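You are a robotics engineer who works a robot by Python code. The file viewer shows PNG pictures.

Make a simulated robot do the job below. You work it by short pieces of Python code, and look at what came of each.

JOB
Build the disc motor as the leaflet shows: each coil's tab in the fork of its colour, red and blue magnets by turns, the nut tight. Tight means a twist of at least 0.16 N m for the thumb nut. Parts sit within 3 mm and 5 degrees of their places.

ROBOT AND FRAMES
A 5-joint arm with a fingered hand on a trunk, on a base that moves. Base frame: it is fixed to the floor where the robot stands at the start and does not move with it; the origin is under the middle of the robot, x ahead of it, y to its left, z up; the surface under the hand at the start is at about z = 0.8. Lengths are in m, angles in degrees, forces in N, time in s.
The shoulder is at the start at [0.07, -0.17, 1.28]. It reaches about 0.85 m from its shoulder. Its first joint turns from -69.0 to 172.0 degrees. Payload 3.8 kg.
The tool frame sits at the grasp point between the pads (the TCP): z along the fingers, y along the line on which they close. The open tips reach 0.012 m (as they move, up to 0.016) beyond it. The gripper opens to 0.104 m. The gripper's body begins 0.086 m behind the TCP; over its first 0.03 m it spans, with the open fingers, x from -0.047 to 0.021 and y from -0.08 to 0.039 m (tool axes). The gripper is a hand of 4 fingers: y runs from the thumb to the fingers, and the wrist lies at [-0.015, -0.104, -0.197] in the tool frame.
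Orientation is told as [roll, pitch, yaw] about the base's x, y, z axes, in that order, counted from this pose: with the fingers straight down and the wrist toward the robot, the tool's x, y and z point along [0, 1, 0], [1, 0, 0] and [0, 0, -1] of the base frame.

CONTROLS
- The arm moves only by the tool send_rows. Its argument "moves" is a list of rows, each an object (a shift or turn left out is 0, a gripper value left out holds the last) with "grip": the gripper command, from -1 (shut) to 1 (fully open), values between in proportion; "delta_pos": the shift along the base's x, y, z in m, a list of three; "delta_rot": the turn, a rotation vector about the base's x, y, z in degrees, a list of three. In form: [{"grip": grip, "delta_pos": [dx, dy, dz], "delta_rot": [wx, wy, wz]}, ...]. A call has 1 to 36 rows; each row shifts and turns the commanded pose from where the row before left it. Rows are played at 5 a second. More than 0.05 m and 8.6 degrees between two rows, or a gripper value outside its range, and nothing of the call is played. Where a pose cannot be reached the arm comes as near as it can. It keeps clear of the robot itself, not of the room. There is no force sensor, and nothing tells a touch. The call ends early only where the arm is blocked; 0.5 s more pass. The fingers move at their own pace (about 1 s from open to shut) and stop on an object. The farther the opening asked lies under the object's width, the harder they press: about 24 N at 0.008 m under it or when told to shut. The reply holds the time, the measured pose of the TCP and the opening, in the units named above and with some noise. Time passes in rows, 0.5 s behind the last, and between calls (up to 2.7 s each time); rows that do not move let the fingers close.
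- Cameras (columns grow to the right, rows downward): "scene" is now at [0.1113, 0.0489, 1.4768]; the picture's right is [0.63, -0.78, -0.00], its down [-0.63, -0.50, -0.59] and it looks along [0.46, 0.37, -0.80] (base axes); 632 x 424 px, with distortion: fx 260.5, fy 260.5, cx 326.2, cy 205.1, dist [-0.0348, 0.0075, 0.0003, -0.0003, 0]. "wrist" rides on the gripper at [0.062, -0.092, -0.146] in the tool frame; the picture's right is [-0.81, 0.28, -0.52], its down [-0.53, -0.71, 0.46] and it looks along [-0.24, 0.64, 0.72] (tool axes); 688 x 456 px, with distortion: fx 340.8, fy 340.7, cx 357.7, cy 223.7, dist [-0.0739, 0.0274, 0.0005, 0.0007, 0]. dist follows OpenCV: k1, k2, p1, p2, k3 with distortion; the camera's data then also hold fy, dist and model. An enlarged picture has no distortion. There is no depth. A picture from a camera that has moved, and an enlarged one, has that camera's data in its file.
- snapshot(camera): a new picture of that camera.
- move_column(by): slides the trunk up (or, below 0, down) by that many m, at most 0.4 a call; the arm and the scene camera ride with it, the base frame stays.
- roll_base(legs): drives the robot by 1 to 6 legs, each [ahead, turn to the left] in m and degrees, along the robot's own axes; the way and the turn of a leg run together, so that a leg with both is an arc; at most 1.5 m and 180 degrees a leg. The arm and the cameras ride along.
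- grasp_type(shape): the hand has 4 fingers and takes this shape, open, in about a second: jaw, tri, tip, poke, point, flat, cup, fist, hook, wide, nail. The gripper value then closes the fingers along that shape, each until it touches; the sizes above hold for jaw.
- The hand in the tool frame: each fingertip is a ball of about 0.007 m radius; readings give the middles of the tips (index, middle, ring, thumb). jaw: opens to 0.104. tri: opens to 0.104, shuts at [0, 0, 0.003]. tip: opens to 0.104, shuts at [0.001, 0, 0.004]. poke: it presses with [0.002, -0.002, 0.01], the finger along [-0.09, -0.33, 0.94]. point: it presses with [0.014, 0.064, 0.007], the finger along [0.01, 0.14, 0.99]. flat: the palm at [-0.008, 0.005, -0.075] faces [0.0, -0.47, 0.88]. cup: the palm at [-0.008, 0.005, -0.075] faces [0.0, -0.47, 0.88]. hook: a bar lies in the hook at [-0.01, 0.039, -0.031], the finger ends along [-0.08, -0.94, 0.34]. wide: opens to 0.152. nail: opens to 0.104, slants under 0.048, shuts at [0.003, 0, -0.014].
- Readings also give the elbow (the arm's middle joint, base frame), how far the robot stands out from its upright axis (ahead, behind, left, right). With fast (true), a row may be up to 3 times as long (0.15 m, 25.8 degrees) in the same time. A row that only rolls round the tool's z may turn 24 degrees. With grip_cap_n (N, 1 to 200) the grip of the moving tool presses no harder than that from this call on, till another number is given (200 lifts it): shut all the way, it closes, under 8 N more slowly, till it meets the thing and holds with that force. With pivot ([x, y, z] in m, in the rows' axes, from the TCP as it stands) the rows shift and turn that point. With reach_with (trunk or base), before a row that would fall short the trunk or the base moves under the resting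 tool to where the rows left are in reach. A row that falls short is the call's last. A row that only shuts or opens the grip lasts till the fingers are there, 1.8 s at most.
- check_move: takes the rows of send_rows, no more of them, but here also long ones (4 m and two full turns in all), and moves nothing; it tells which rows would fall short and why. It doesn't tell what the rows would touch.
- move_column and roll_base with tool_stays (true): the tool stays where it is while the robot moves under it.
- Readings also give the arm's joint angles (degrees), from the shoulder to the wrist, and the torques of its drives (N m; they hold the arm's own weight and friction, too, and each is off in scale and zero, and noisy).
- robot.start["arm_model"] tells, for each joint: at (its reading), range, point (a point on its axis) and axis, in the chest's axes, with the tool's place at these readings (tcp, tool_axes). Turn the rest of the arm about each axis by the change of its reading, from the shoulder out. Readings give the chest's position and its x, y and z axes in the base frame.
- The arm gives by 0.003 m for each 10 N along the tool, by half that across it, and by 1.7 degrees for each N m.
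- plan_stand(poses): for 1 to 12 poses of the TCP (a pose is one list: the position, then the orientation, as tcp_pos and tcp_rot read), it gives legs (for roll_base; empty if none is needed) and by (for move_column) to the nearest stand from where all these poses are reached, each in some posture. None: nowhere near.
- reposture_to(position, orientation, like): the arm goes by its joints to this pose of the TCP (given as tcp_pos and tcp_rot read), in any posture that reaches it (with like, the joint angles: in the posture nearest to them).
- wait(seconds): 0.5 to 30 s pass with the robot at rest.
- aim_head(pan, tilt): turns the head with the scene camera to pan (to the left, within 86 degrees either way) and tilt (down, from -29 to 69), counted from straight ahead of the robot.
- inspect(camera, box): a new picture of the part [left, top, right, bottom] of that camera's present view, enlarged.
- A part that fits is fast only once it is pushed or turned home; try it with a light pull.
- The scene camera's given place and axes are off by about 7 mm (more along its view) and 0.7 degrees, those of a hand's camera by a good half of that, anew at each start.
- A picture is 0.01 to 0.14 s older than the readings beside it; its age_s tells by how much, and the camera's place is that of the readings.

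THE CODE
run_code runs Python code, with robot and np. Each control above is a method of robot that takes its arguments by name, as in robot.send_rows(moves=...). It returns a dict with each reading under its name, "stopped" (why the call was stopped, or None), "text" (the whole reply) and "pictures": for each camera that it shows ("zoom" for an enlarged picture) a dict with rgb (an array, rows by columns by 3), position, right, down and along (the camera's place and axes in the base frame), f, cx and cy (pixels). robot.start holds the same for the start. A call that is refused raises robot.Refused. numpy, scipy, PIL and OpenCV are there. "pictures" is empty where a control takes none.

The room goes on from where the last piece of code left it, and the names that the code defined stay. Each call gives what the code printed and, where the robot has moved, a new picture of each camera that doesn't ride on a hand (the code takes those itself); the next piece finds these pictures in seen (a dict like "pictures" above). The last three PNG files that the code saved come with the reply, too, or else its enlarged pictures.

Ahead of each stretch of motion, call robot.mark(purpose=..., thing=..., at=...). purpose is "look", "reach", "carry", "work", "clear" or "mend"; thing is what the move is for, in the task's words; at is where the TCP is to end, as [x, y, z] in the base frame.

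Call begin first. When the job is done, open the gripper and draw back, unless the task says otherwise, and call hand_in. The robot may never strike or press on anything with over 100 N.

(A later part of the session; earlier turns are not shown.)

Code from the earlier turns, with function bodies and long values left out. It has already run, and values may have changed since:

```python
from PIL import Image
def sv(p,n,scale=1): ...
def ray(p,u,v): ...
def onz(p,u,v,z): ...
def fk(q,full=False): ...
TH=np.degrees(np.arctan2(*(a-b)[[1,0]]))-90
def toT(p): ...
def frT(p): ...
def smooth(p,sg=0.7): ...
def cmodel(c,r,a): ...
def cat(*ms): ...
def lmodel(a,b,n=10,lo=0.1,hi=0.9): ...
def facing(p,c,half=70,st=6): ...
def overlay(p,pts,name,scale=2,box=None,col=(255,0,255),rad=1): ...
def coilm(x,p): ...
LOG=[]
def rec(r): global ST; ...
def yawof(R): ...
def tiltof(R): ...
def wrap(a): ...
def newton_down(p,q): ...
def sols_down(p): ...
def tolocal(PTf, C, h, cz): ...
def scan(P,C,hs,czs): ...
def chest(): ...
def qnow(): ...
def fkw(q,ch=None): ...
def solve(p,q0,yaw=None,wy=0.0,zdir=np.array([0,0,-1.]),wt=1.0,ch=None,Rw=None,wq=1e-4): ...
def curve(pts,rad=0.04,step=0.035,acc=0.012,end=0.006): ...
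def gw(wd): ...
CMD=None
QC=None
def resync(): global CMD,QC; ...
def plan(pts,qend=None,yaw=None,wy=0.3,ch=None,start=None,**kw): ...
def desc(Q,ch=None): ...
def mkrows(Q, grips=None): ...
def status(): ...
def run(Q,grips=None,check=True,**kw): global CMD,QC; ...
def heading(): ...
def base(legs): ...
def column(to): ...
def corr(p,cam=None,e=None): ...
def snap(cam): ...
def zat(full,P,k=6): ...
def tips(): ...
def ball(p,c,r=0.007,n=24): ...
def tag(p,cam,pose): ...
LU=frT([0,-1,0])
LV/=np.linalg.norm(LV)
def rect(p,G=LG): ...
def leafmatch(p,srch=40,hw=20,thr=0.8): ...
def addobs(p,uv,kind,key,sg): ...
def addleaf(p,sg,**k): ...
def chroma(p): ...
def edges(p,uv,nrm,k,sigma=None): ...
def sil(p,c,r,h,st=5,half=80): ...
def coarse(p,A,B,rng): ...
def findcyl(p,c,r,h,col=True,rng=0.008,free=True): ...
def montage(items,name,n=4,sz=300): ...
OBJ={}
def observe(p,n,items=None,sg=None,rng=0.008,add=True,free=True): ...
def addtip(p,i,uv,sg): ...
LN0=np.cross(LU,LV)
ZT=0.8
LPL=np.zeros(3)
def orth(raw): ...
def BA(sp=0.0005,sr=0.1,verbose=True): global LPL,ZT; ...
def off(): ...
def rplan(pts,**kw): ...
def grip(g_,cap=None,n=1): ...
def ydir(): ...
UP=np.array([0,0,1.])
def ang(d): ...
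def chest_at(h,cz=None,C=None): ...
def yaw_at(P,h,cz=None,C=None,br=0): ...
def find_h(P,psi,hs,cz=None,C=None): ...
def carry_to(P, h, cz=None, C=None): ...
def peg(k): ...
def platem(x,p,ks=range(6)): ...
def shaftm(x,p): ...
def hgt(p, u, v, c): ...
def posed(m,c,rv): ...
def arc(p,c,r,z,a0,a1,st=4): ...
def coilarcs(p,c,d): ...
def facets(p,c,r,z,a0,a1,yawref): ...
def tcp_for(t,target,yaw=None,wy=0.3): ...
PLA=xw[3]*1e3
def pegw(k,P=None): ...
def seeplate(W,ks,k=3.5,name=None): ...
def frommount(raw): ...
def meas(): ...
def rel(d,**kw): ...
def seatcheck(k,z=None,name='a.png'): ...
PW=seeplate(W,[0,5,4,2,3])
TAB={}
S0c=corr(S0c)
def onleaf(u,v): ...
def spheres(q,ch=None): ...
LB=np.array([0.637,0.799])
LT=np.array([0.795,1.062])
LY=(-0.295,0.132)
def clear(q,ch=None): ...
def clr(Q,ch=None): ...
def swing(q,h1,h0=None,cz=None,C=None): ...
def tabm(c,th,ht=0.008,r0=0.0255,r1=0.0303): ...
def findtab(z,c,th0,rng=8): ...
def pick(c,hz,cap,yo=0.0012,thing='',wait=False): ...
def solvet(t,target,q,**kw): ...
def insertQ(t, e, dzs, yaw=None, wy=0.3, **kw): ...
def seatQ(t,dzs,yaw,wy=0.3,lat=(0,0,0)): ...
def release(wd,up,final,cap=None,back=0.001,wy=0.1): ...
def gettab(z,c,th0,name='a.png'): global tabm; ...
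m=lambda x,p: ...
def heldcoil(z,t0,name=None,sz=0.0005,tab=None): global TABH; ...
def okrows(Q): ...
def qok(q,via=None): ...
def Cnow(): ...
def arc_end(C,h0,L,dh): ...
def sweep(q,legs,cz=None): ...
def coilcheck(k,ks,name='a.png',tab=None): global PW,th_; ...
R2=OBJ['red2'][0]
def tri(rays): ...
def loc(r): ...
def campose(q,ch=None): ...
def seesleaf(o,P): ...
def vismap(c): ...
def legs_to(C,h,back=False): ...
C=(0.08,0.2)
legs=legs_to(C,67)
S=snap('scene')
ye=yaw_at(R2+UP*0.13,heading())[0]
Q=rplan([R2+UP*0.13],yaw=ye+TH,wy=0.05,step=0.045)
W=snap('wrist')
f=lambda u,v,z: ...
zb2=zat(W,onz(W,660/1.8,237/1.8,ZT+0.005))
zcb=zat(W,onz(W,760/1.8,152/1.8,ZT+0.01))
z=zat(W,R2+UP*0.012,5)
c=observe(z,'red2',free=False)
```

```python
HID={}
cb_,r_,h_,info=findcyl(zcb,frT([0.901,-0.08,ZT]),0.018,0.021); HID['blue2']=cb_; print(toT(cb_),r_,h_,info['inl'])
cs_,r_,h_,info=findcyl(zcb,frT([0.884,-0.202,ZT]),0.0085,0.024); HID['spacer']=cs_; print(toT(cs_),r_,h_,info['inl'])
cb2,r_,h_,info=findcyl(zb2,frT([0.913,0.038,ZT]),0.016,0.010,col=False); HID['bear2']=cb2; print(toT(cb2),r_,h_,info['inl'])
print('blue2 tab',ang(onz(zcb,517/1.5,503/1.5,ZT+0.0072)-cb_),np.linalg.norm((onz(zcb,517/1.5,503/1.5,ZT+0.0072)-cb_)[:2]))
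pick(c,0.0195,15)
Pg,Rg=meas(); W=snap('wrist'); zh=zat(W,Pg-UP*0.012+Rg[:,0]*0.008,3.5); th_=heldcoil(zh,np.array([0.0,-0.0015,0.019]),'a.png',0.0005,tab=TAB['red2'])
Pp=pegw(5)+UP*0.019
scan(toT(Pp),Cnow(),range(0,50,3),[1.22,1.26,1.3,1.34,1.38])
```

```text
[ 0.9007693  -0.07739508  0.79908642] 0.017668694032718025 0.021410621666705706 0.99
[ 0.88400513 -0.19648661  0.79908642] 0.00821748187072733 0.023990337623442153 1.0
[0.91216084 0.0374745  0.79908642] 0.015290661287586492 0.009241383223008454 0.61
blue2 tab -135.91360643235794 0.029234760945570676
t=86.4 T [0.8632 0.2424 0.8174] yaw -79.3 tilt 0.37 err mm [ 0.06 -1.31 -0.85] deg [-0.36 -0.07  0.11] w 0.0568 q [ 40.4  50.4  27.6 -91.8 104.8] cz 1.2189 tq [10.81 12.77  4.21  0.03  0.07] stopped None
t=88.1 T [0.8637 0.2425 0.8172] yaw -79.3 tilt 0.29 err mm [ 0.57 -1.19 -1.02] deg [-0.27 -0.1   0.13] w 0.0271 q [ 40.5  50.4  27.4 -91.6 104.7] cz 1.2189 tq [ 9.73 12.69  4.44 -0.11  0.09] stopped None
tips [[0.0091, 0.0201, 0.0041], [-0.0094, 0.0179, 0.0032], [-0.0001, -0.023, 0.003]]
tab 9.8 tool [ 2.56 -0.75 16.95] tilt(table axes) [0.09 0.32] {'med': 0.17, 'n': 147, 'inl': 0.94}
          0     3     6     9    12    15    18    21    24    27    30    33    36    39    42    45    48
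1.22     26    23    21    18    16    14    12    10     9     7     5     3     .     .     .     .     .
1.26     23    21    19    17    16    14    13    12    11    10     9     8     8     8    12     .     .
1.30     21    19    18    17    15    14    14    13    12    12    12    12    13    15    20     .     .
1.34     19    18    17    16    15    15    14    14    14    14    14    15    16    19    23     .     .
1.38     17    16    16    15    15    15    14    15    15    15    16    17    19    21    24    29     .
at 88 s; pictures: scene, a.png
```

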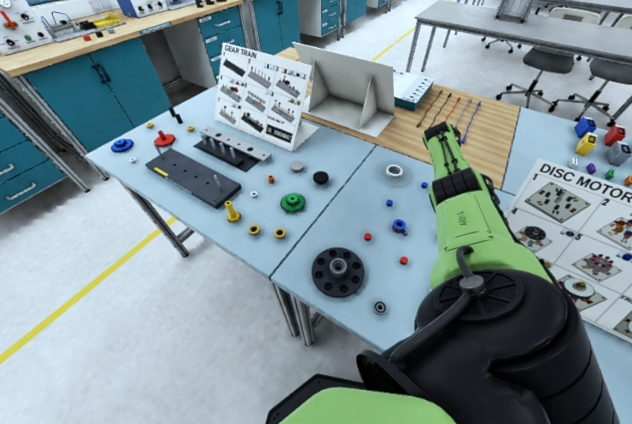

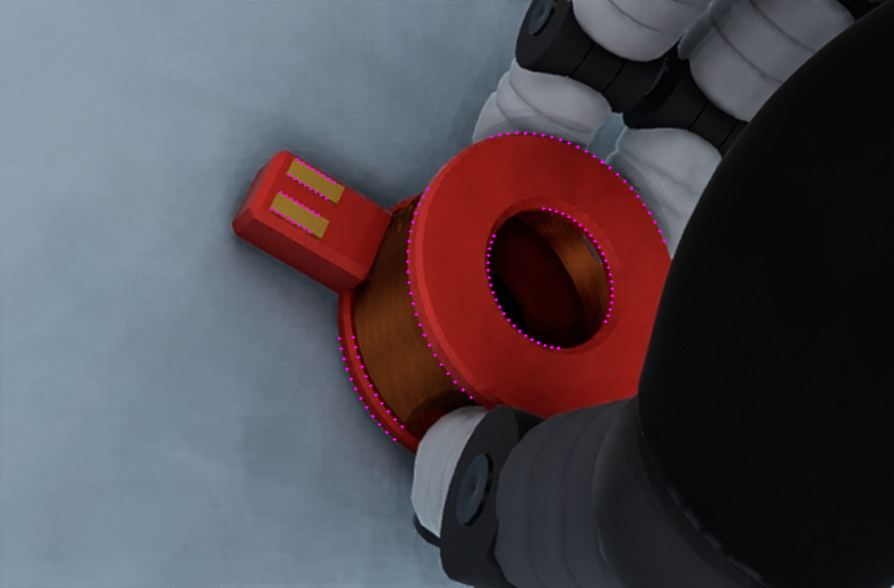

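```python
TABrel=9.9-(yawof(Rg)-TH); psi=90+PLA-TABrel; Pp=pegw(5)+UP*0.0175
L=-0.16; h=55
for i in range(3):
    C=arc_end(Cnow(),heading(),L,h-heading()); h=find_h(Pp+UP*0.005,psi,np.arange(40,62,1.),1.28,C)
print(psi,C,h,yaw_at(Pp,h,1.28,C))
robot.mark(purpose='carry',thing='red coil',at=Pp.round(4).tolist())
column(1.28)
Hv=carry_to(Pp+UP*0.05,h,None,C); legs=[[L,h-heading()]]
Q=rplan([(meas()[0]+Hv)/2+UP*0.01,Hv],acc=0.01,end=0.005,step=0.045,yaw=psi-8+TH+heading()-h,wy=0.08); desc(Q[::2]); desc(Q[-1:]); print(clr(Q),sweep(Q[-1],legs))
Qd=[solve(carry_to(Pp+UP*dz,h,None,C),Q[-1],yaw=psi+TH+heading()-h,wy=0.2) for dz in (0.03,0.015,0.0)]
if okrows(list(Q)+Qd):
    run(Q); base(legs); status()
    W=snap('wrist'); sv(W,'w.png',1.5)
```

```text
1.0144849112672887 [0.00480975 0.06086138] 58.282702162405656 (np.float64(2.641342445950272), array([-21.83037691,  38.92425026, 123.71847383, -85.95838382,  75.74908205]))
cz [-0.0119, 0.2172, 1.2785] None t 89.4
PLAN position error 0.01700926307938697
[0.8581 0.2457 0.8783] yaw -82.4 tilt 0.1 [ 41.5  50.3  27.  -93.6 107. ]
[0.8225 0.2608 0.8807] yaw -100.2 tilt 0.6 [  46.5   48.1   22.6 -102.6  122. ]
[0.7513 0.291  0.8854] yaw -127.6 tilt 6.3 [  59.2   44.3    5.  -110.5  147.1]
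[0.6714 0.3251 0.8853] yaw -68.9 tilt 58.0 [  57.2   40.6    5.  -114.    62.3]
[0.6002 0.3553 0.8806] yaw 0.3 tilt 89.0 [  55.3   29.4    5.  -114.   -19. ]
[0.573  0.3752 0.867 ] yaw 153.2 tilt 90.2 [  54.4   25.     5.  -114.   -23.1]
[0.5694 0.3777 0.8654] yaw 155.0 tilt 90.3 [  54.3   24.5    5.  -114.   -23.1]
[ 91. 227. 117.] [ 74.  37. 118.]
50 every row is in reach
t=96.9 T [0.5669 0.3782 0.8648] yaw 154.1 tilt 90.26 err mm [-3.    0.46 -1.32] deg [0.09 0.04 0.06] w 0.0242 q [  54.3   24.3    5.1 -114.   -23.2] cz 1.2789 tq [14.91  5.51  3.48 -0.83 -0.03] stopped None
base [0.0055 0.0626 1.2834] h 58.02 [-0.0203, 0.0614, 82.6] None t 98.7
t=98.7 T [0.5172 0.1591 0.8671] yaw 140.6 tilt 89.90 err mm [0. 0. 0.] deg [0. 0. 0.] w 0.0238 q [  54.3   24.3    4.8 -113.3  -23.1] cz 1.2834 tq [14.2   4.77  3.31 -0.15 -0.03] stopped None
at 99 s; pictures: scene, w.png
```

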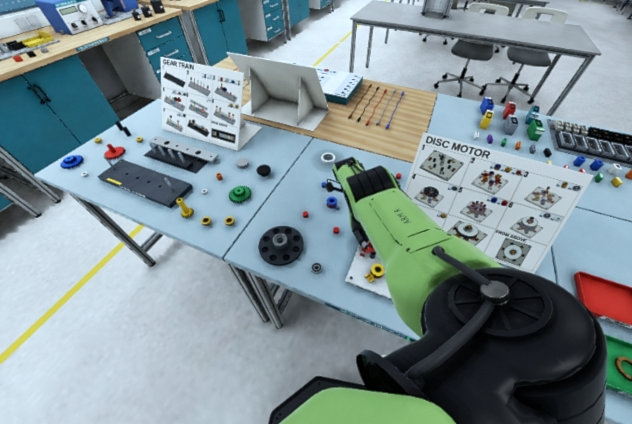

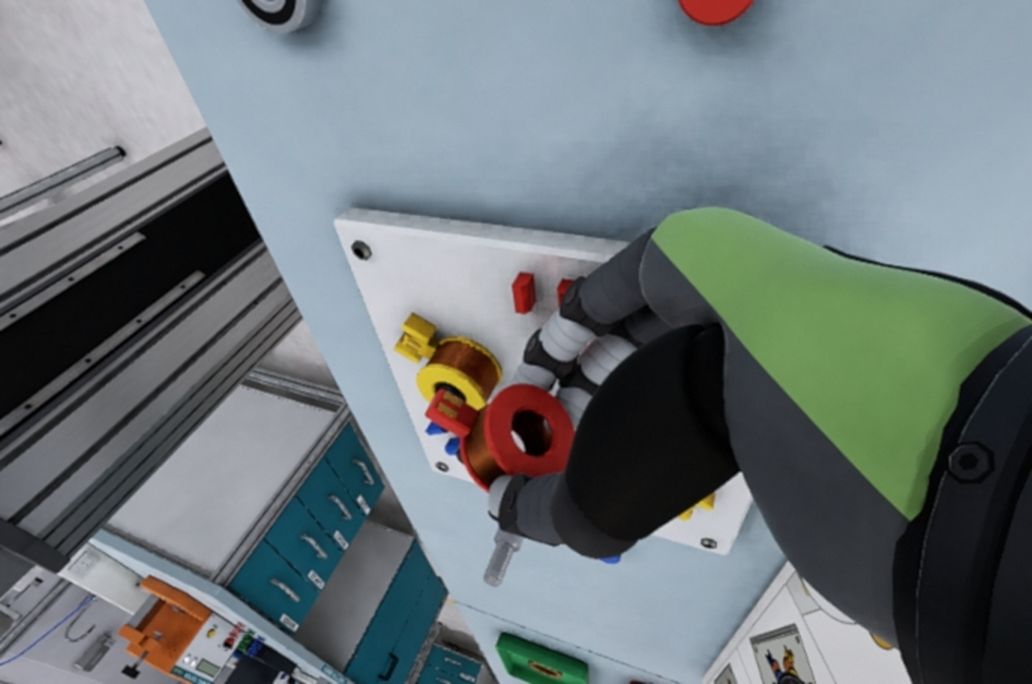

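```python
ph,Rh=meas(); print(toT(Rh.T).round(2)); print(spheres(QC).round(3)[:12]); print(ST['text'])
S=snap('scene'); Wside=W; it=[]
for n in ['mr1','mr2','blue1','mb1']:
    observe(zat(S,OBJ[n][0]),n,it,add=False,rng=0.012)
montage(it,'a.png',4,250)
sv(zat(S,frT([0.52,0.2,0.83]),4),'b.png',1.6)
sv(zat(W,ph+Rh@[0,0.035,0],2.5),'c.png',1.6)
```

```text
[[-0.78  0.61  0.08]
 [-0.06  0.05 -1.  ]
 [-0.62 -0.79 -0.  ]]
[[0.507 0.164 0.838 0.009]
 [0.521 0.153 0.837 0.009]
 [0.517 0.155 0.897 0.009]
 [0.542 0.197 0.822 0.022]
 [0.558 0.185 0.821 0.022]
 [0.582 0.223 0.867 0.042]
 [0.6   0.24  0.907 0.04 ]
 [0.538 0.181 0.907 0.014]
 [0.567 0.209 0.912 0.025]
 [0.656 0.3   0.971 0.052]
 [0.628 0.269 0.936 0.042]
 [0.564 0.308 0.964 0.028]]
clock: 98.7
tcp_pos: [0.4044, 0.3593, 0.8673]
tcp_rot: [87.8, 85.5, 164.3]
gripper_width: 0.0238
shape: tri
fingertips: [[0.0088, 0.0186, 0.0041], [-0.0087, 0.0164, 0.0041], [-0.0239, -0.0047, -0.0656], [0.0005, -0.0219, 0.0033]]
joint angles: [54.3, 24.3, 0.0, 4.8, 0.0, -113.3, -23.1]
joint torques: [14.2, 4.77, 0.16, 3.31, -0.1, -0.15, -0.03]
elbow: [0.3307, 0.3556, 1.1208]
trunk travel left (down, up): [-0.735, 0.205]
robot x, y, heading: [-0.0203, 0.0614, 82.6]
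stands out: [0.605, 0.272, 0.309, 0.479]
chest position: [-0.021, 0.0592, 1.2834]
chest axes: [[0.1297, 0.9915, 0.001], [-0.9915, 0.1297, 0.0003], [0.0002, -0.001, 1.0]]
head pan, tilt: [-35.0, 50.1]
mr1 scene [0.5732 0.4038 0.7991] d [-1.8  0.7] r 9.67 h 11.96 {'med': 0.12, 'n': 68, 'inl': 1.0}
mr2 scene [0.5547 0.2868 0.7991] d [-4.  -1.7] r 9.57 h 11.91 {'med': 0.12, 'n': 68, 'inl': 1.0}
blue1 scene [0.653  0.3425 0.7991] d [-0.4  0. ] r 17.97 h 20.19 {'med': 0.1, 'n': 57, 'inl': 1.0}
mb1 scene [0.7242 0.4012 0.7991] d [-0.3 -0.1] r 9.68 h 12.11 {'med': 0.05, 'n': 54, 'inl': 1.0}
at 99 s; pictures: a.png, b.png, c.png
```

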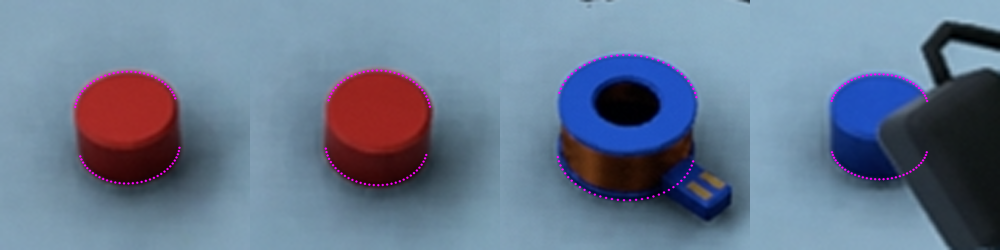

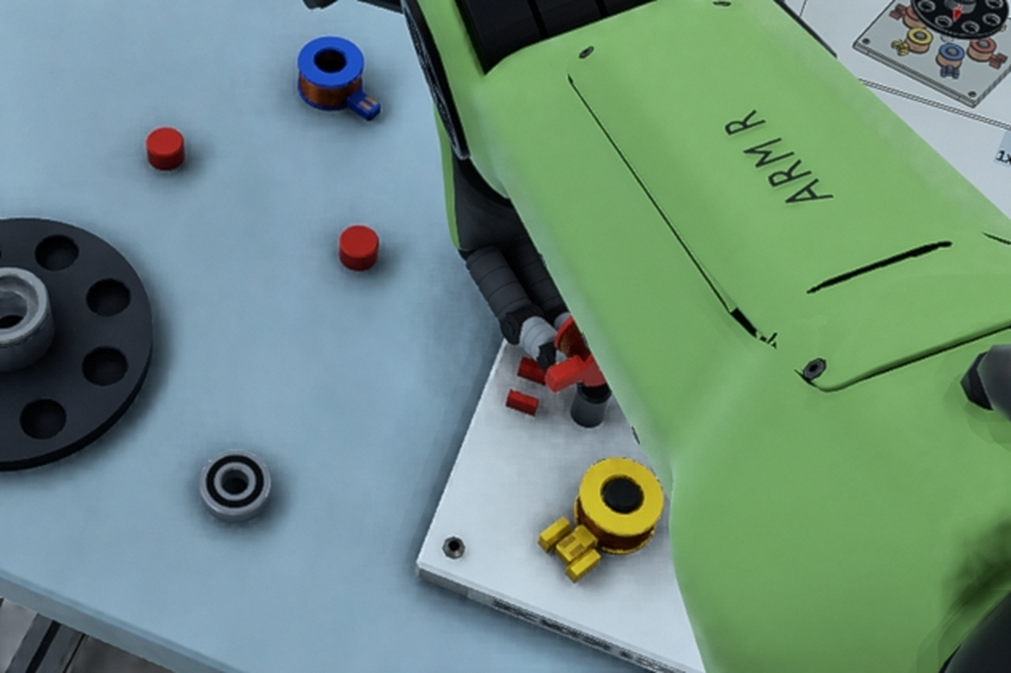

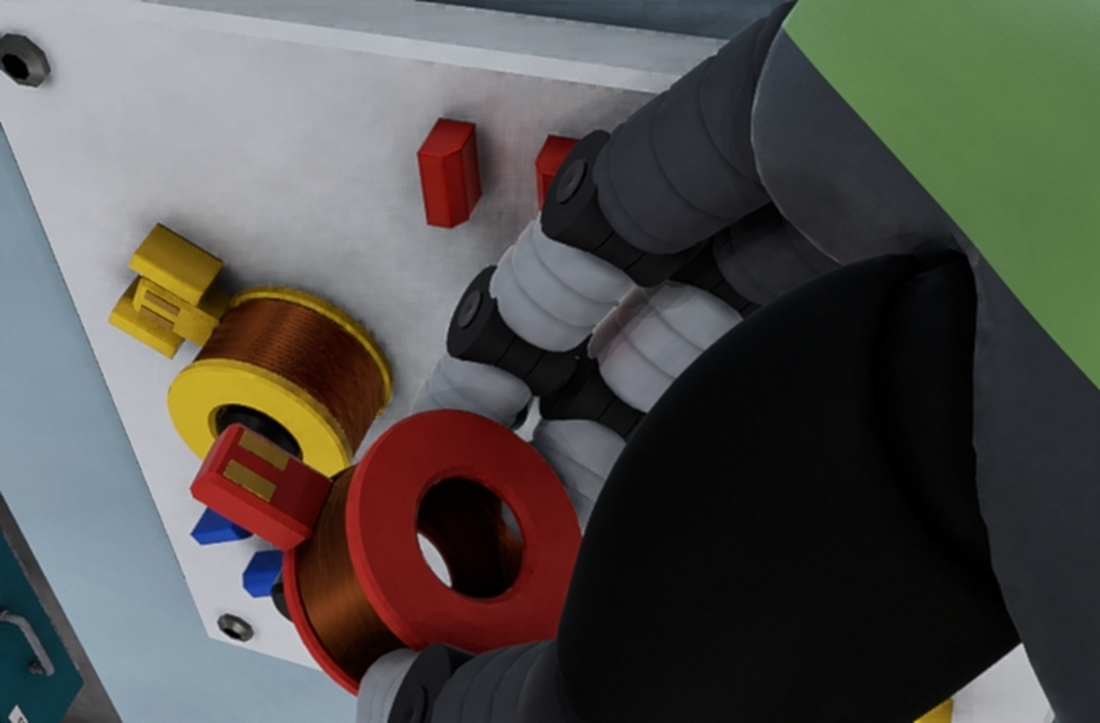

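```python
robot.mark(purpose='mend',thing='red coil',at=(ph+UP*0.1).round(4).tolist())
column(1.385); status()
def clear(q,ch=None):
    X=spheres(q,ch); P=X[:,[0,2]]; d=LT-LB; t=np.clip((P-LB)@d/(d@d),0,1); dd=np.linalg.norm(P-LB-t[:,None]*d,axis=1)
    dy=np.maximum(0,np.maximum(X[:,1]-LY[1],LY[0]-X[:,1])); leaf=(np.hypot(dd,dy)-X[:,3])
    c=toT(PW); sh=np.hypot(np.hypot(X[:,0]-c[0],X[:,1]-c[1]),np.maximum(0,X[:,2]-0.899))-X[:,3]-0.005
    tb=(X[3:,2]-X[3:,3]-0.8)
    return np.array([leaf.min(),sh.min(),tb.min()])
_run=run
def run(Q,grips=None,maxtilt=14,minclear=(8,0,25),**kw):
    tl=max(tiltof(fkw(q)[1]) for q in Q); c=clr(Q); jump=np.abs(np.diff(np.vstack([QC,Q]),axis=0)).max()
    if tl>maxtilt or (c<np.array(minclear)).any() or jump>25:
        desc(Q); raise RuntimeError('guard: tilt %.1f clear %s jump %.1f'%(tl,c,jump))
    return _run(Q,grips,**kw)
def transit(pts,qend,wq=0.08,wt=1.0,ch=None,start=None,useoff=False,**kw):
    p0,q0=(CMD[0],QC) if start is None else start
    pe=fkw(qend,ch)[0]; P,s_=curve([p0]+list(pts)+[pe],**kw); Q=[]
    ya,yb=yawof(fkw(q0,ch)[1]),yawof(fkw(qend,ch)[1])
    for p,s in zip(P,s_):
        Q.append(solve(p,q0+(qend-q0)*s,ch=ch,wq=wq,wt=wt))
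    Q[-1]=np.array(qend); Q=np.array(Q); err=max(np.linalg.norm(fkw(q,ch)[0]-p) for q,p in zip(Q,P))
    if err>2e-3: print('PLAN position error',err)
    return Q
ch=chest_at(heading(),1.28); qh=solve(Pp+UP*0.05,np.array([-20,39,126,-98,80.]),yaw=psi+TH,wy=0.15,ch=ch); desc([qh],ch)
Q=np.array([QC+(qh-QC)*s for s in np.linspace(0,1,17)[1:]]); desc(Q); print([clr(q) for q in Q][::2]); okrows(Q)
```

```text
cz [-0.0203, 0.0611, 1.3846] None t 100.4
t=100.4 T [0.5178 0.1583 0.9673] yaw 140.6 tilt 89.91 err mm [0. 0. 0.] deg [0. 0. 0.] w 0.0238 q [  54.3   24.3    4.8 -113.3  -23.1] cz 1.3846 tq [14.93  5.92  4.09 -0.96 -0.1 ] stopped None
[0.506  0.1545 0.8786] yaw -8.6 tilt 1.0 [ -16.1   39.3  130.5 -103.7   81.4]
[0.5323 0.1517 0.9509] yaw 4.0 tilt 86.4 [  49.6   25.3   12.8 -112.7  -16.5]
[0.546  0.1448 0.9369] yaw -7.9 tilt 82.2 [  45.2   26.2   20.7 -112.1  -10. ]
[0.5589 0.1381 0.9254] yaw -10.4 tilt 77.4 [  40.8   27.2   28.5 -111.5   -3.5]
[0.5705 0.1319 0.9163] yaw -11.3 tilt 72.3 [  36.5   28.1   36.4 -110.9    3.1]
[0.5807 0.1265 0.9098] yaw -11.6 tilt 66.8 [  32.1   29.    44.2 -110.3    9.6]
[0.5891 0.1223 0.9057] yaw -11.6 tilt 61.1 [  27.7   30.    52.1 -109.7   16.1]
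[0.5954 0.1195 0.9042] yaw -11.3 tilt 55.2 [  23.3   30.9   59.9 -109.1   22.6]
[0.5992 0.1183 0.9049] yaw -11.0 tilt 49.1 [  18.9   31.8   67.8 -108.5   29.2]
[0.6001 0.1187 0.9079] yaw -10.5 tilt 43.0 [  14.5   32.8   75.6 -107.9   35.7]
[0.5979 0.1208 0.9129] yaw -10.1 tilt 36.9 [  10.2   33.7   83.4 -107.3   42.2]
[0.5922 0.1244 0.9199] yaw -9.7 tilt 30.8 [   5.8   34.6   91.3 -106.7   48.8]
[0.5827 0.1293 0.9288] yaw -9.3 tilt 24.7 [   1.4   35.6   99.1 -106.1   55.3]
[0.5693 0.1352 0.9396] yaw -9.1 tilt 18.6 [  -3.    36.5  107.  -105.5   61.8]
[0.5519 0.1416 0.9521] yaw -8.9 tilt 12.5 [  -7.4   37.4  114.8 -104.9   68.3]
[0.5307 0.1482 0.9665] yaw -8.7 tilt 6.5 [ -11.8   38.4  122.7 -104.3   74.9]
[0.5057 0.1544 0.9829] yaw -8.6 tilt 0.9 [ -16.1   39.3  130.5 -103.7   81.4]
[array([91., 44., 87.]), array([49., 54., 71.]), array([23., 55., 70.]), array([16., 56., 81.]), array([ 23.,  57., 101.]), array([ 46.,  53., 127.]), array([ 86.,  50., 157.]), array([140.,  68., 182.])]
22 every row is in reach
at 100 s; pictures: scene
```

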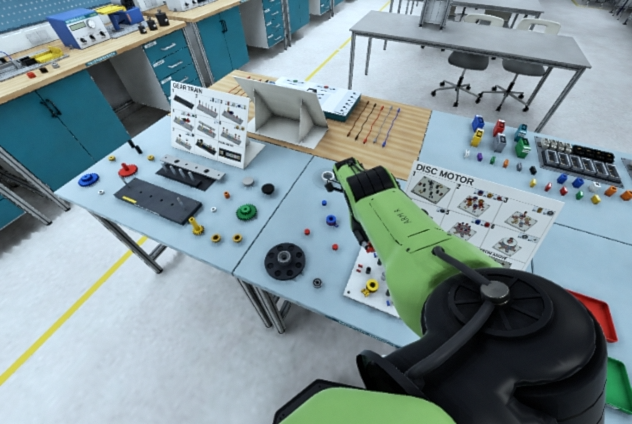

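```python
ss=np.linspace(0,1,15)[1:]; ss=ss*ss*(3-2*ss)*0.5+ss*0.5
Q=np.array([QC+(qh-QC)*s+np.sin(np.pi*s)*np.array([0,-7,5,0,0]) for s in ss]); print(clr(Q),min(fkw(q)[0][2] for q in Q))
run(Q,maxtilt=95,minclear=(30,30,60))
print(clr(QC,chest_at(heading(),1.28)))
robot.mark(purpose='carry',thing='red coil',at=Pp.round(4).tolist())
column(1.28); status()
W=snap('wrist'); sv(W,'w.png',1.5)
th_=np.array([0.001,-0.0015,0.017])
e=coilcheck(5,[5,0,3],tab=yawof(meas()[1])-TH+TABrel)
```

```text
[69. 50. 59.] 0.8893095440625267
[0.5248 0.1625 0.9541] yaw 36.8 tilt 87.1 [  51.    24.1   11.1 -112.9  -18.6]
[0.5326 0.1681 0.9384] yaw 6.1 tilt 82.8 [  47.    23.7   19.  -112.4  -12.7]
[0.5398 0.1744 0.9221] yaw 1.6 tilt 77.2 [  42.3   23.3   28.4 -111.7   -5.7]
[0.5458 0.1803 0.9072] yaw 0.3 tilt 70.5 [  37.    23.1   38.8 -111.     2.2]
[0.55   0.1845 0.8959] yaw -0.4 tilt 62.8 [  31.2   23.2   50.  -110.2   10.8]
[0.5528 0.1857 0.8896] yaw -1.3 tilt 54.4 [  25.2   23.8   61.4 -109.4   19.9]
[0.5541 0.1835 0.8893] yaw -2.5 tilt 45.7 [  18.9   24.8   72.8 -108.5   29.2]
[0.554  0.1783 0.8952] yaw -3.9 tilt 37.0 [  12.7   26.4   83.7 -107.7   38.5]
[0.5518 0.1715 0.9065] yaw -5.3 tilt 28.7 [   6.6   28.5   94.1 -106.8   47.5]
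[0.547  0.165  0.9216] yaw -6.6 tilt 21.0 [   0.8   30.9  103.6 -106.1   56.1]
[0.5391 0.1598 0.9386] yaw -7.6 tilt 14.1 [  -4.5   33.3  112.1 -105.3   64. ]
[0.5286 0.1566 0.9555] yaw -8.2 tilt 8.3 [  -9.2   35.7  119.6 -104.7   71. ]
[0.5168 0.155  0.9708] yaw -8.5 tilt 3.7 [ -13.1   37.7  125.8 -104.1   76.9]
[0.5057 0.1544 0.9829] yaw -8.6 tilt 0.9 [ -16.1   39.3  130.5 -103.7   81.4]
Traceback (most recent call last):
  File "code67", line 4, in <module>
    run(Q,maxtilt=95,minclear=(30,30,60))
    ~~~^^^^^^^^^^^^^^^^^^^^^^^^^^^^^^^^^^
  File "code66", line 14, in run
    desc(Q); raise RuntimeError('guard: tilt %.1f clear %s jump %.1f'%(tl,c,jump))
             ^^^^^^^^^^^^^^^^^^^^^^^^^^^^^^^^^^^^^^^^^^^^^^^^^^^^^^^^^^^^^^^^^^^^^
RuntimeError: guard: tilt 87.1 clear [69. 50. 59.] jump 11.4
at 100 s; pictures: none, as the robot has not moved
```

```python
run(Q,maxtilt=95,minclear=(30,30,50))
print(clr(QC,chest_at(heading(),1.28)))
robot.mark(purpose='carry',thing='red coil',at=Pp.round(4).tolist())
column(1.28); status()
W=snap('wrist'); sv(W,'w.png',1.5)
th_=np.array([0.001,-0.0015,0.017])
e=coilcheck(5,[5,0,3],tab=yawof(meas()[1])-TH+TABrel)
```

```text
t=106.0 T [0.5051 0.154  0.9834] yaw -8.5 tilt 0.69 err mm [-0.43 -0.37  0.36] deg [-0.11  0.43  0.03] w 0.0243 q [ -15.6   38.8  130.4 -104.2   80.7] cz 1.3846 tq [4.04 8.28 4.48 0.17 0.06] stopped None
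[119.  27.  94.]
cz [-0.0201, 0.061, 1.2803] None t 107.7
t=107.7 T [0.505  0.1545 0.8797] yaw -8.5 tilt 0.82 err mm [0. 0. 0.] deg [0. 0. 0.] w 0.0239 q [ -15.5   38.8  130.5 -104.3   80.7] cz 1.2803 tq [3.4  8.64 4.43 0.3  0.14] stopped None
plate [0.5068 0.1003 0.8123] {'med': 0.29, 'n': 93, 'inl': 0.85}
tab 81.6 tool [ 3.27 -0.45 17.33] tilt(table axes) [-1.52  1.02] {'med': 0.21, 'n': 147, 'inl': 0.88}
coil - peg mm [-1.47  5.34 50.03]
at 108 s; pictures: scene, w.png, a.png
```

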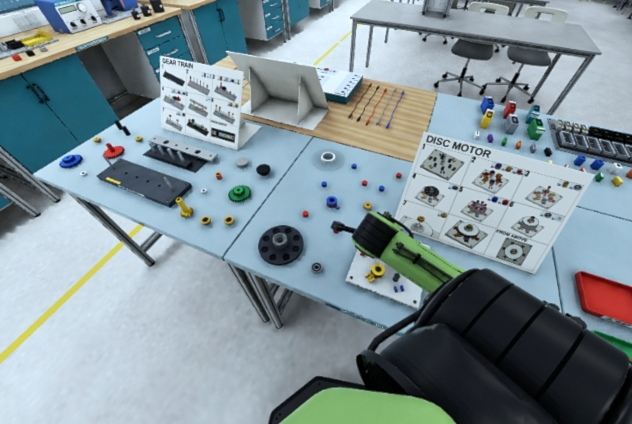

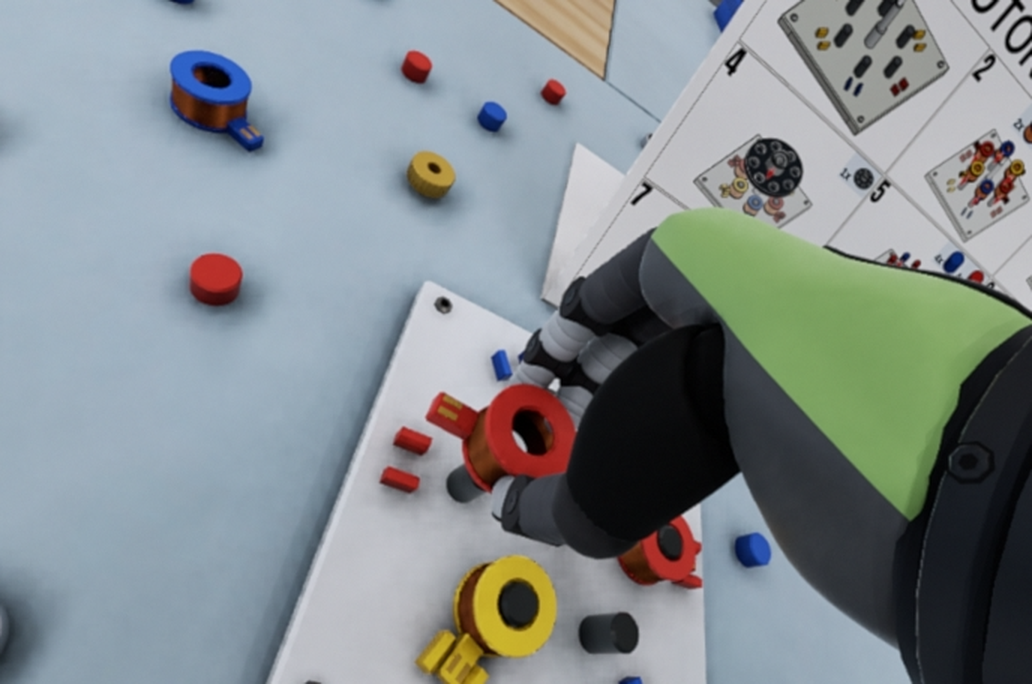

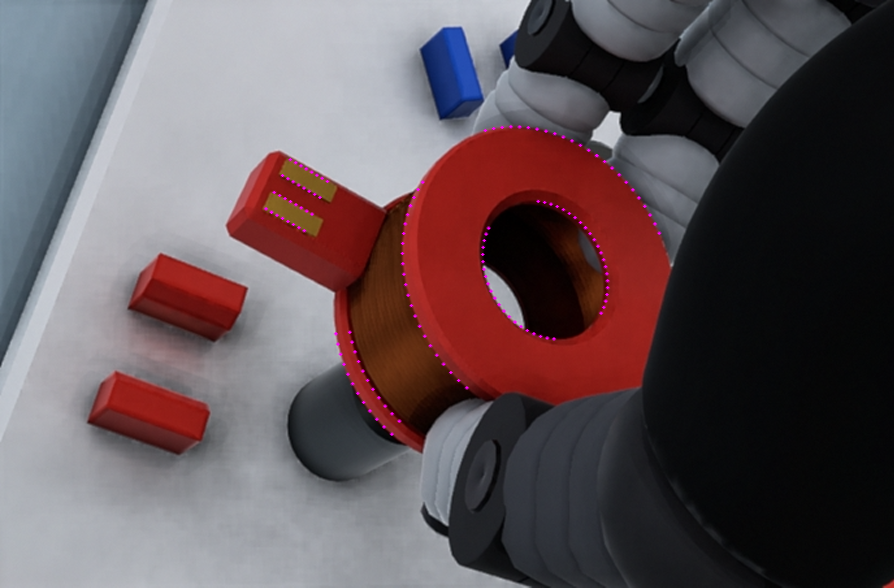

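```python
TABrel=81.6-(yawof(meas()[1])-TH); psi=90+PLA-TABrel; print(psi)
Q=insertQ(th_,e,[0.046,0.040,0.033,0.029],yaw=psi,wy=0.15); desc(Q[-1:]); run(Q)
e=coilcheck(5,[5,3],tab=yawof(meas()[1])-TH+TABrel,name='a.png')
if np.linalg.norm(e[:2])<0.002:
    e[:2]*=0.7
    Q=insertQ(th_,e,[0.027,0.023,0.019,0.015,0.011,0.007,0.004,0.001,-0.001],yaw=psi,wy=0.3); desc(Q[-1:]); run(Q,minclear=(8,-8,25))
    sv(zat(snap('wrist'),pegw(5)+UP*0.015+frT([0,0.008,0]),4),'b.png',1.3)
```

```text
0.13695469008990813
[0.5066 0.1491 0.8587] yaw -5.8 tilt 0.6 [-19.4  39.8 128.3 -97.2  81.4]
t=109.0 T [0.5065 0.1483 0.8578] yaw -6.2 tilt 0.43 err mm [-0.2  -0.78 -0.71] deg [-0.05  0.27 -0.4 ] w 0.0233 q [-19.1  39.6 128.2 -97.7  81.3] cz 1.2803 tq [2.61 9.45 4.71 0.31 0.17] stopped None
plate [0.5069 0.1014 0.8116] {'med': 0.14, 'n': 62, 'inl': 1.0}
tab 82.5 tool [ 2.97 -0.14 17.39] tilt(table axes) [-2.51  0.64] {'med': 0.19, 'n': 147, 'inl': 0.9}
coil - peg mm [ 0.14 -2.15 28.8 ]
at 109 s; pictures: scene, a.png
```

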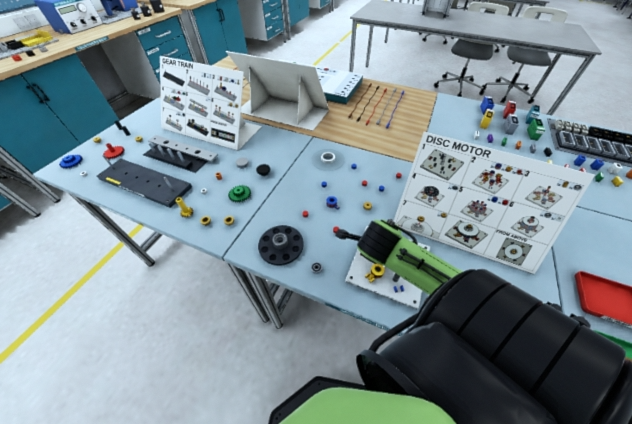

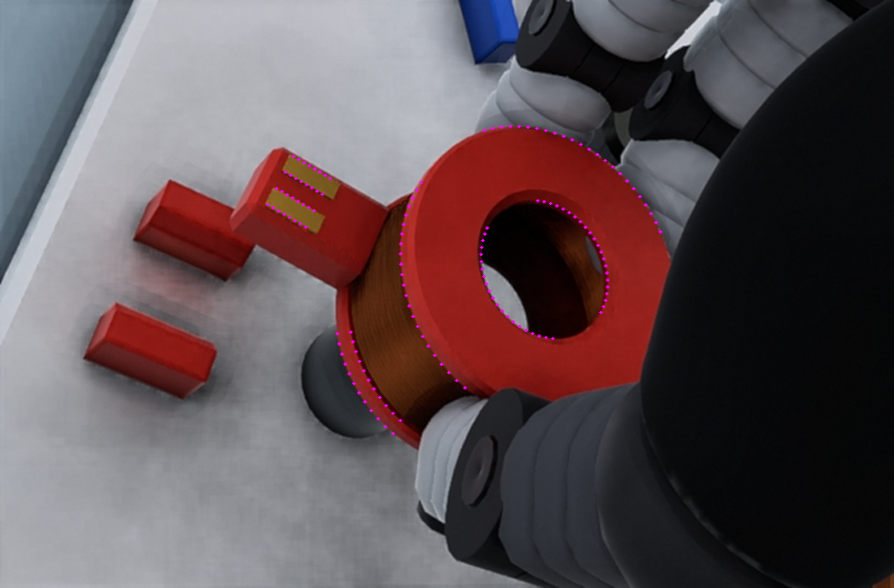

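```python
TABrel=82.5-(yawof(meas()[1])-TH); psi=90+PLA-TABrel; e[:2]*=0.9
Q=insertQ(th_,e,[0.0275,0.026,0.023,0.019,0.015,0.012],yaw=psi,wy=0.25); desc(Q[-1:]); run(Q,minclear=(8,-8,25))
e=coilcheck(5,[5,3],tab=yawof(meas()[1])-TH+TABrel,name='a.png')
```

```text
[0.5069 0.151  0.8417] yaw 0.0 tilt 0.5 [-21.8  39.9 126.2 -89.8  78.1]
t=110.5 T [0.5065 0.1512 0.8421] yaw -0.1 tilt 0.42 err mm [-0.39  0.11  0.33] deg [-0.06  0.11 -0.08] w 0.0236 q [-21.5  39.8 126.2 -90.2  77.8] cz 1.2803 tq [2.62 9.52 5.   0.43 0.08] stopped None
plate [0.5069 0.1019 0.8124] {'med': 0.12, 'n': 63, 'inl': 0.95}
tab 85.8 tool [ 3.   -0.34 17.44] tilt(table axes) [-1.35  1.08] {'med': 0.2, 'n': 148, 'inl': 0.84}
coil - peg mm [-0.4   0.18 12.27]
at 111 s; pictures: scene, a.png
```

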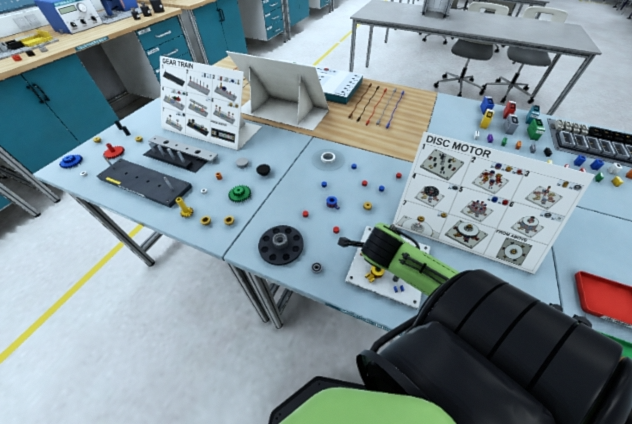

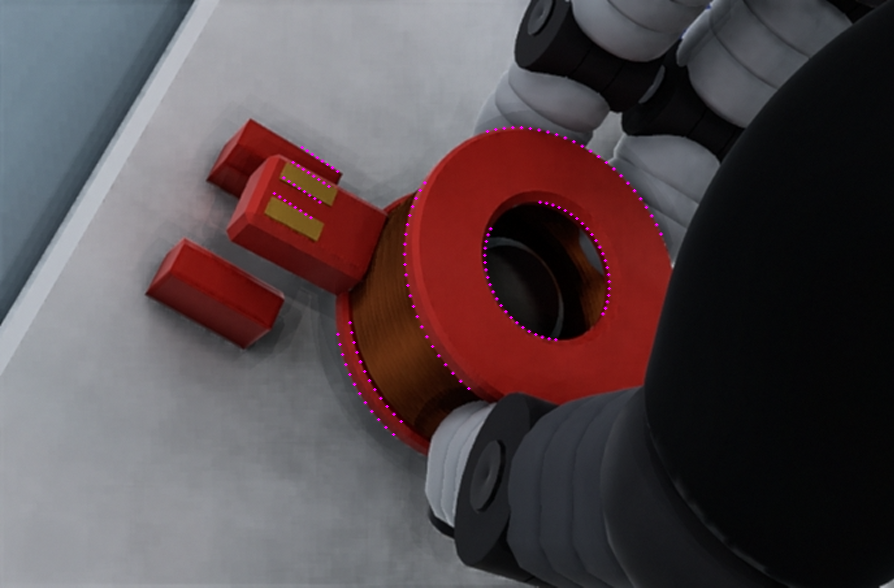

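```python
psi=-0.2
Q=seatQ(th_,[0.0123,0.010,0.007,0.004,0.001,-0.0012],psi,0.5); desc(Q[-1:]); run(Q,minclear=(8,-8,25))
sv(zat(snap('wrist'),pegw(5)+UP*0.015+frT([0,0.008,0]),4),'b.png',1.3)
```

```text
[0.5072 0.151  0.8283] yaw 0.2 tilt 0.4 [-22.   38.9 123.9 -87.3  77.6]
t=112.0 T [0.5057 0.1492 0.8297] yaw 0.0 tilt 0.43 err mm [-1.2  -1.42  1.07] deg [ 0.18 -0.07 -0.12] w 0.024 q [-21.8  38.9 124.1 -87.5  77.7] cz 1.2804 tq [2.37 7.86 3.71 0.64 0.09] stopped None
at 112 s; pictures: scene, b.png
```

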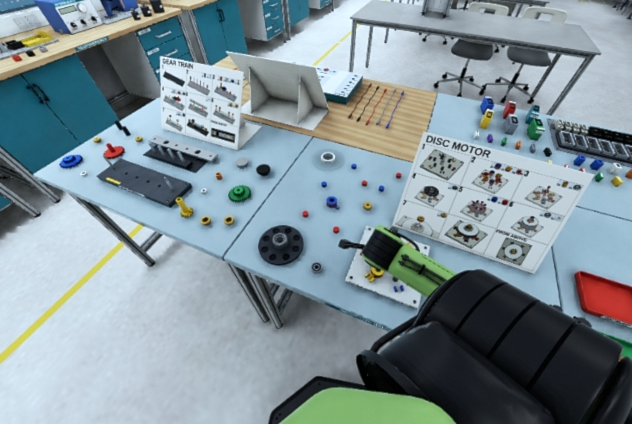

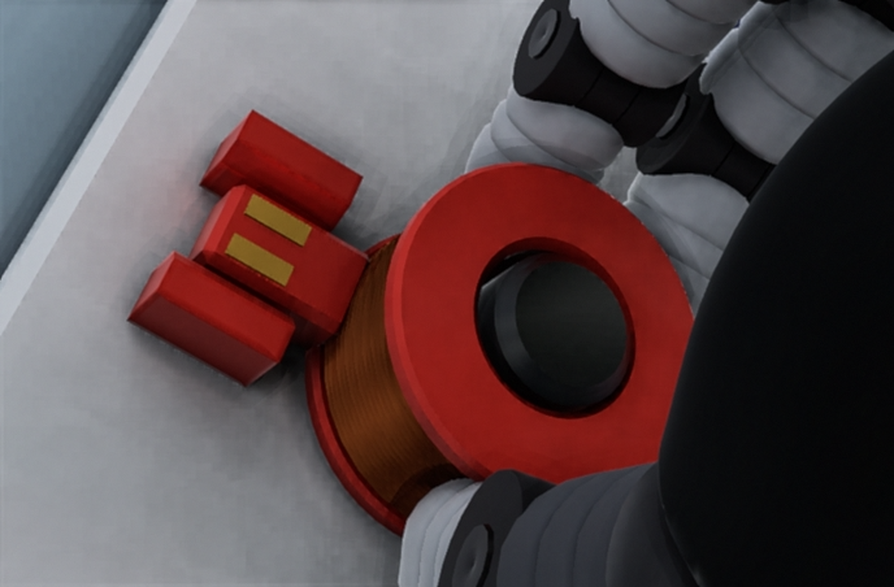

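```python
robot.mark(purpose='clear',thing='red coil',at=(pegw(5)+UP*0.115).round(4).tolist())
def release(wd,up,final,back=0.001,wy=0.1,**kw):
    grip(gw(wd)); p=CMD[0]-ydir()*back
    Q=plan([p+UP*0.02]+[p+u for u in up],acc=0.007,end=0.004,yaw=yawof(CMD[1]),wy=wy)
    zs=np.array([fkw(q)[0][2] for q in Q])-p[2]; g_=[gw(wd+(final-wd)*np.clip((z-0.025)/max(0.02,zs[-1]-0.025),0,1)) for z in zs]
    print('clear',clr(Q)); run(Q,g_,minclear=(8,-10,20),**kw)
release(0.039,[UP*0.10],0.058)
W=snap('wrist'); sv(zat(W,pegw(5)+UP*0.015+frT([0,0.008,0]),5),'a.png',1.3)
Image.fromarray(Wside['rgb'][60:456,0:260]).resize((780,1188),Image.LANCZOS).save('b.png')
Lg=LOG[Wside['pose']]; Pc_=np.array(Lg['chest position']);A_=np.array(Lg['chest axes'])
o=A_@(Wside['position']-Pc_*[1,1,0]); print('cam local',o.round(3))
for u,v in [(207,128),(0,215),(0,370),(290,315),(240,372),(80,530),(0,520),(232,177),(262,238),(0,335),(0,432),(40,575),(0,560)]:
    d=A_@ray(Wside,u/1.5,v/1.5)[1]; t=-(o[:2]@d[:2])/(d[:2]@d[:2]); X=o+d*t; print((u,v),X.round(3),'lateral %.3f'%np.linalg.norm(X[:2]))
for X in (0.9,1.0,1.1,1.2):
    r=robot.plan_stand(poses=[list(frT([X,0.1,1.0]))+[0,0,TH-20]]); 
    if r.get('legs') is not None:
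        C=Cnow();h0=heading()
        for L_,dh in r['legs']: C=arc_end(C,h0,L_,dh);h0+=dh
        print(X,C.round(3),h0,r['by'])
    else: print(X,r['text'])
```

```text
t=113.9 T [0.5083 0.1514 0.8281] yaw 0.2 tilt 0.50 err mm [ 1.4   0.86 -0.47] deg [0.18 0.02 0.01] w 0.0401 q [-21.6  38.8 123.7 -87.3  77.5] cz 1.2803 tq [2.69 8.7  4.57 0.09 0.01] stopped None
tips [[0.0085, 0.0271, 0.0043], [-0.0089, 0.0268, 0.0039], [-0.0004, -0.0286, 0.0029]]
clear [91. -4. 48.]
t=115.9 T [0.5063 0.1506 0.9289] yaw -11.0 tilt 4.42 err mm [0.55 0.1  0.27] deg [-0.03  0.02 -0.21] w 0.0574 q [ -12.6   42.2  137.4 -114.3   82.4] cz 1.2803 tq [4.07 8.9  3.75 0.14 0.02] stopped None
cam local [ 0.504 -0.343  0.961]
(207, 128) [0.038 0.045 0.55 ] lateral 0.059
(0, 215) [0.047 0.054 0.772] lateral 0.072
(0, 370) [-0.014 -0.023  0.863] lateral 0.027
(290, 315) [-0.052 -0.151  0.648] lateral 0.160
(240, 372) [-0.053 -0.157  0.739] lateral 0.166
(80, 530) [-0.052 -0.155  0.929] lateral 0.164
(0, 520) [-0.046 -0.107  0.948] lateral 0.116
(232, 177) [0.001 0.001 0.562] lateral 0.002
(262, 238) [-0.034 -0.065  0.59 ] lateral 0.073
(0, 335) [-0.003 -0.004  0.842] lateral 0.005
(0, 432) [-0.031 -0.057  0.899] lateral 0.065
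(40, 575) [-0.053 -0.158  0.967] lateral 0.167
(0, 560) [-0.05  -0.129  0.969] lateral 0.138
0.9 [0.174 0.048] 42.991872367725094 0.0
1.0 [ 0.198 -0.055] 57.991872367725094 0.0
1.1 legs: None
by: None
1.2 legs: None
by: None
at 116 s; pictures: scene, a.png, b.png
```

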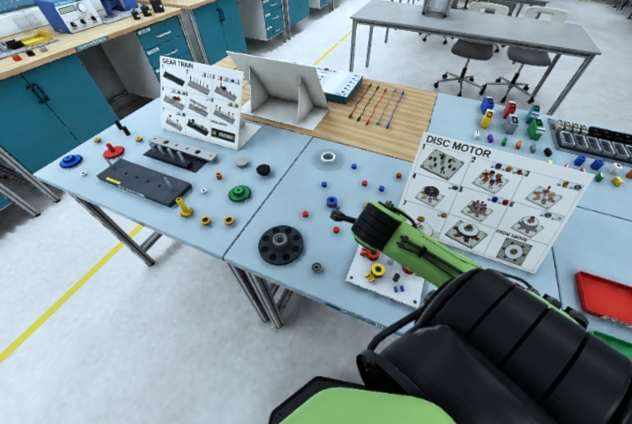

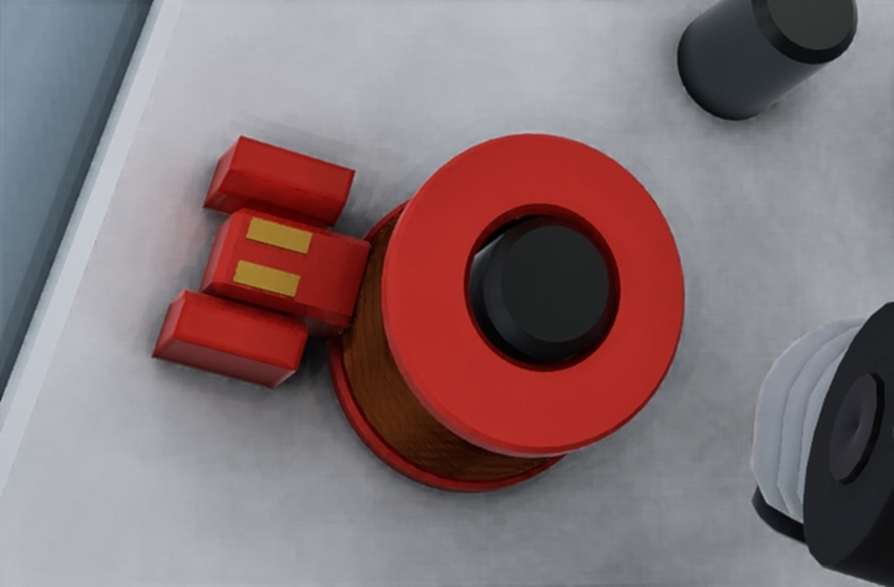

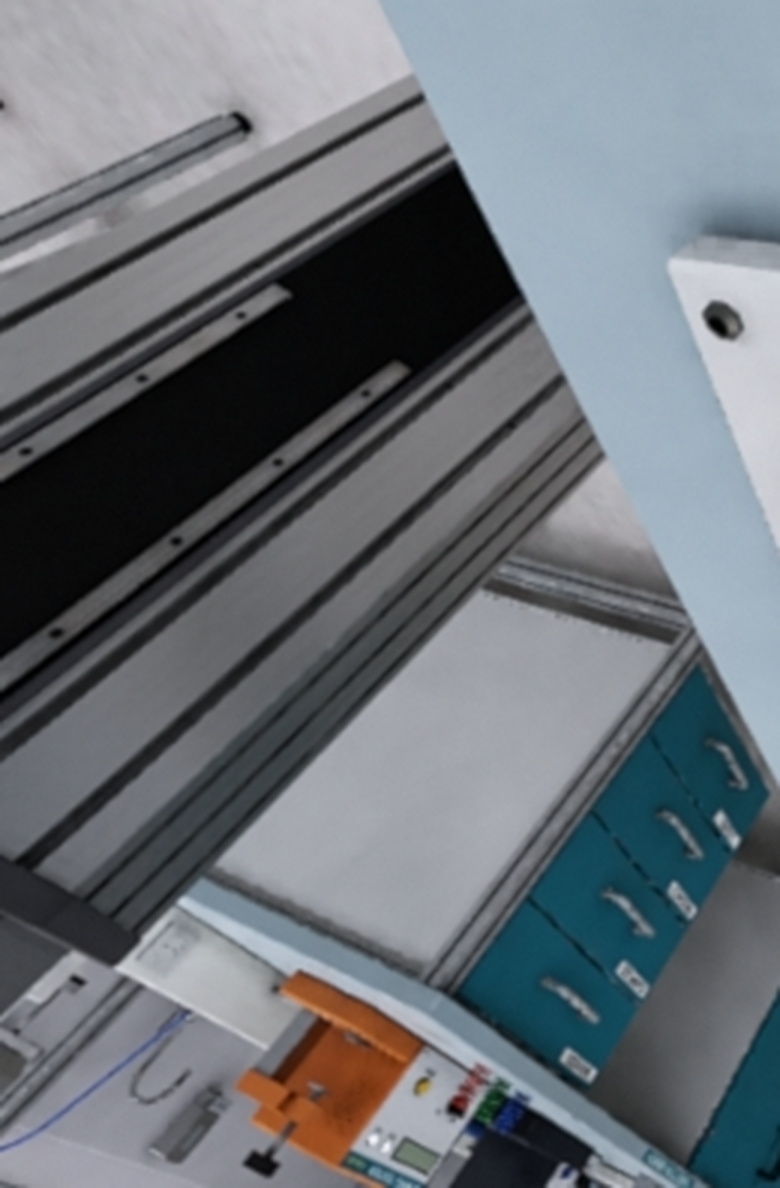

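```python
S=snap('scene'); BA(verbose=False)
S0c=corr(S0c); n_=LN0+LPL[1]*LU+LPL[2]*LV
zl=corr(tag(z,'scene',0)) if False else None
print([onleaf(*uv).round(3) for uv in [(325.3,196.3),(456,224),(339,100),(492,125)]])
S=corr(S); zt_=zat(S,frT([0.79,0.128,1.06]),6); P_=frT([0.792,0.126,1.064]); overlay(zt_,np.array([P_,P_+UP*0.01,P_+frT([0,0.01,0])]),'b.png',1.5,rad=2)
t,R,pts=fk(qnow(),True); Pc,Rc=chest(); pts=[Pc+Rc@p for p in pts]
za_=zat(S,(pts[3]*2+pts[2])/3,3.2)
def rings(p,X): return np.vstack([ball(p,frT(x[:3]),x[3],30) for x in X])
X=spheres(qnow()); X[12:20,3]=0.04
overlay(za_,rings(za_,X[[5,6,9,10,11,12,14,16,18,19]]),'a.png',2)
```

```text
scene [ 0.51 -1.4  -2.65  0.04  0.3  -0.33] sd [0.81 1.26 0.96 0.09 0.08 0.08]
wrist [-0.07 -1.66  1.19  0.18 -0.17 -0.42] sd [0.47 0.49 0.78 0.07 0.07 0.06]
ZT 0.8001 sd 0.0008 [-0.0032 -0.0118 -0.0548]
[array([0.64 , 0.127, 0.805]), array([ 0.636, -0.291,  0.806]), array([0.79 , 0.127, 1.065]), array([ 0.785, -0.289,  1.065])]
at 116 s; pictures: b.png, a.png
```

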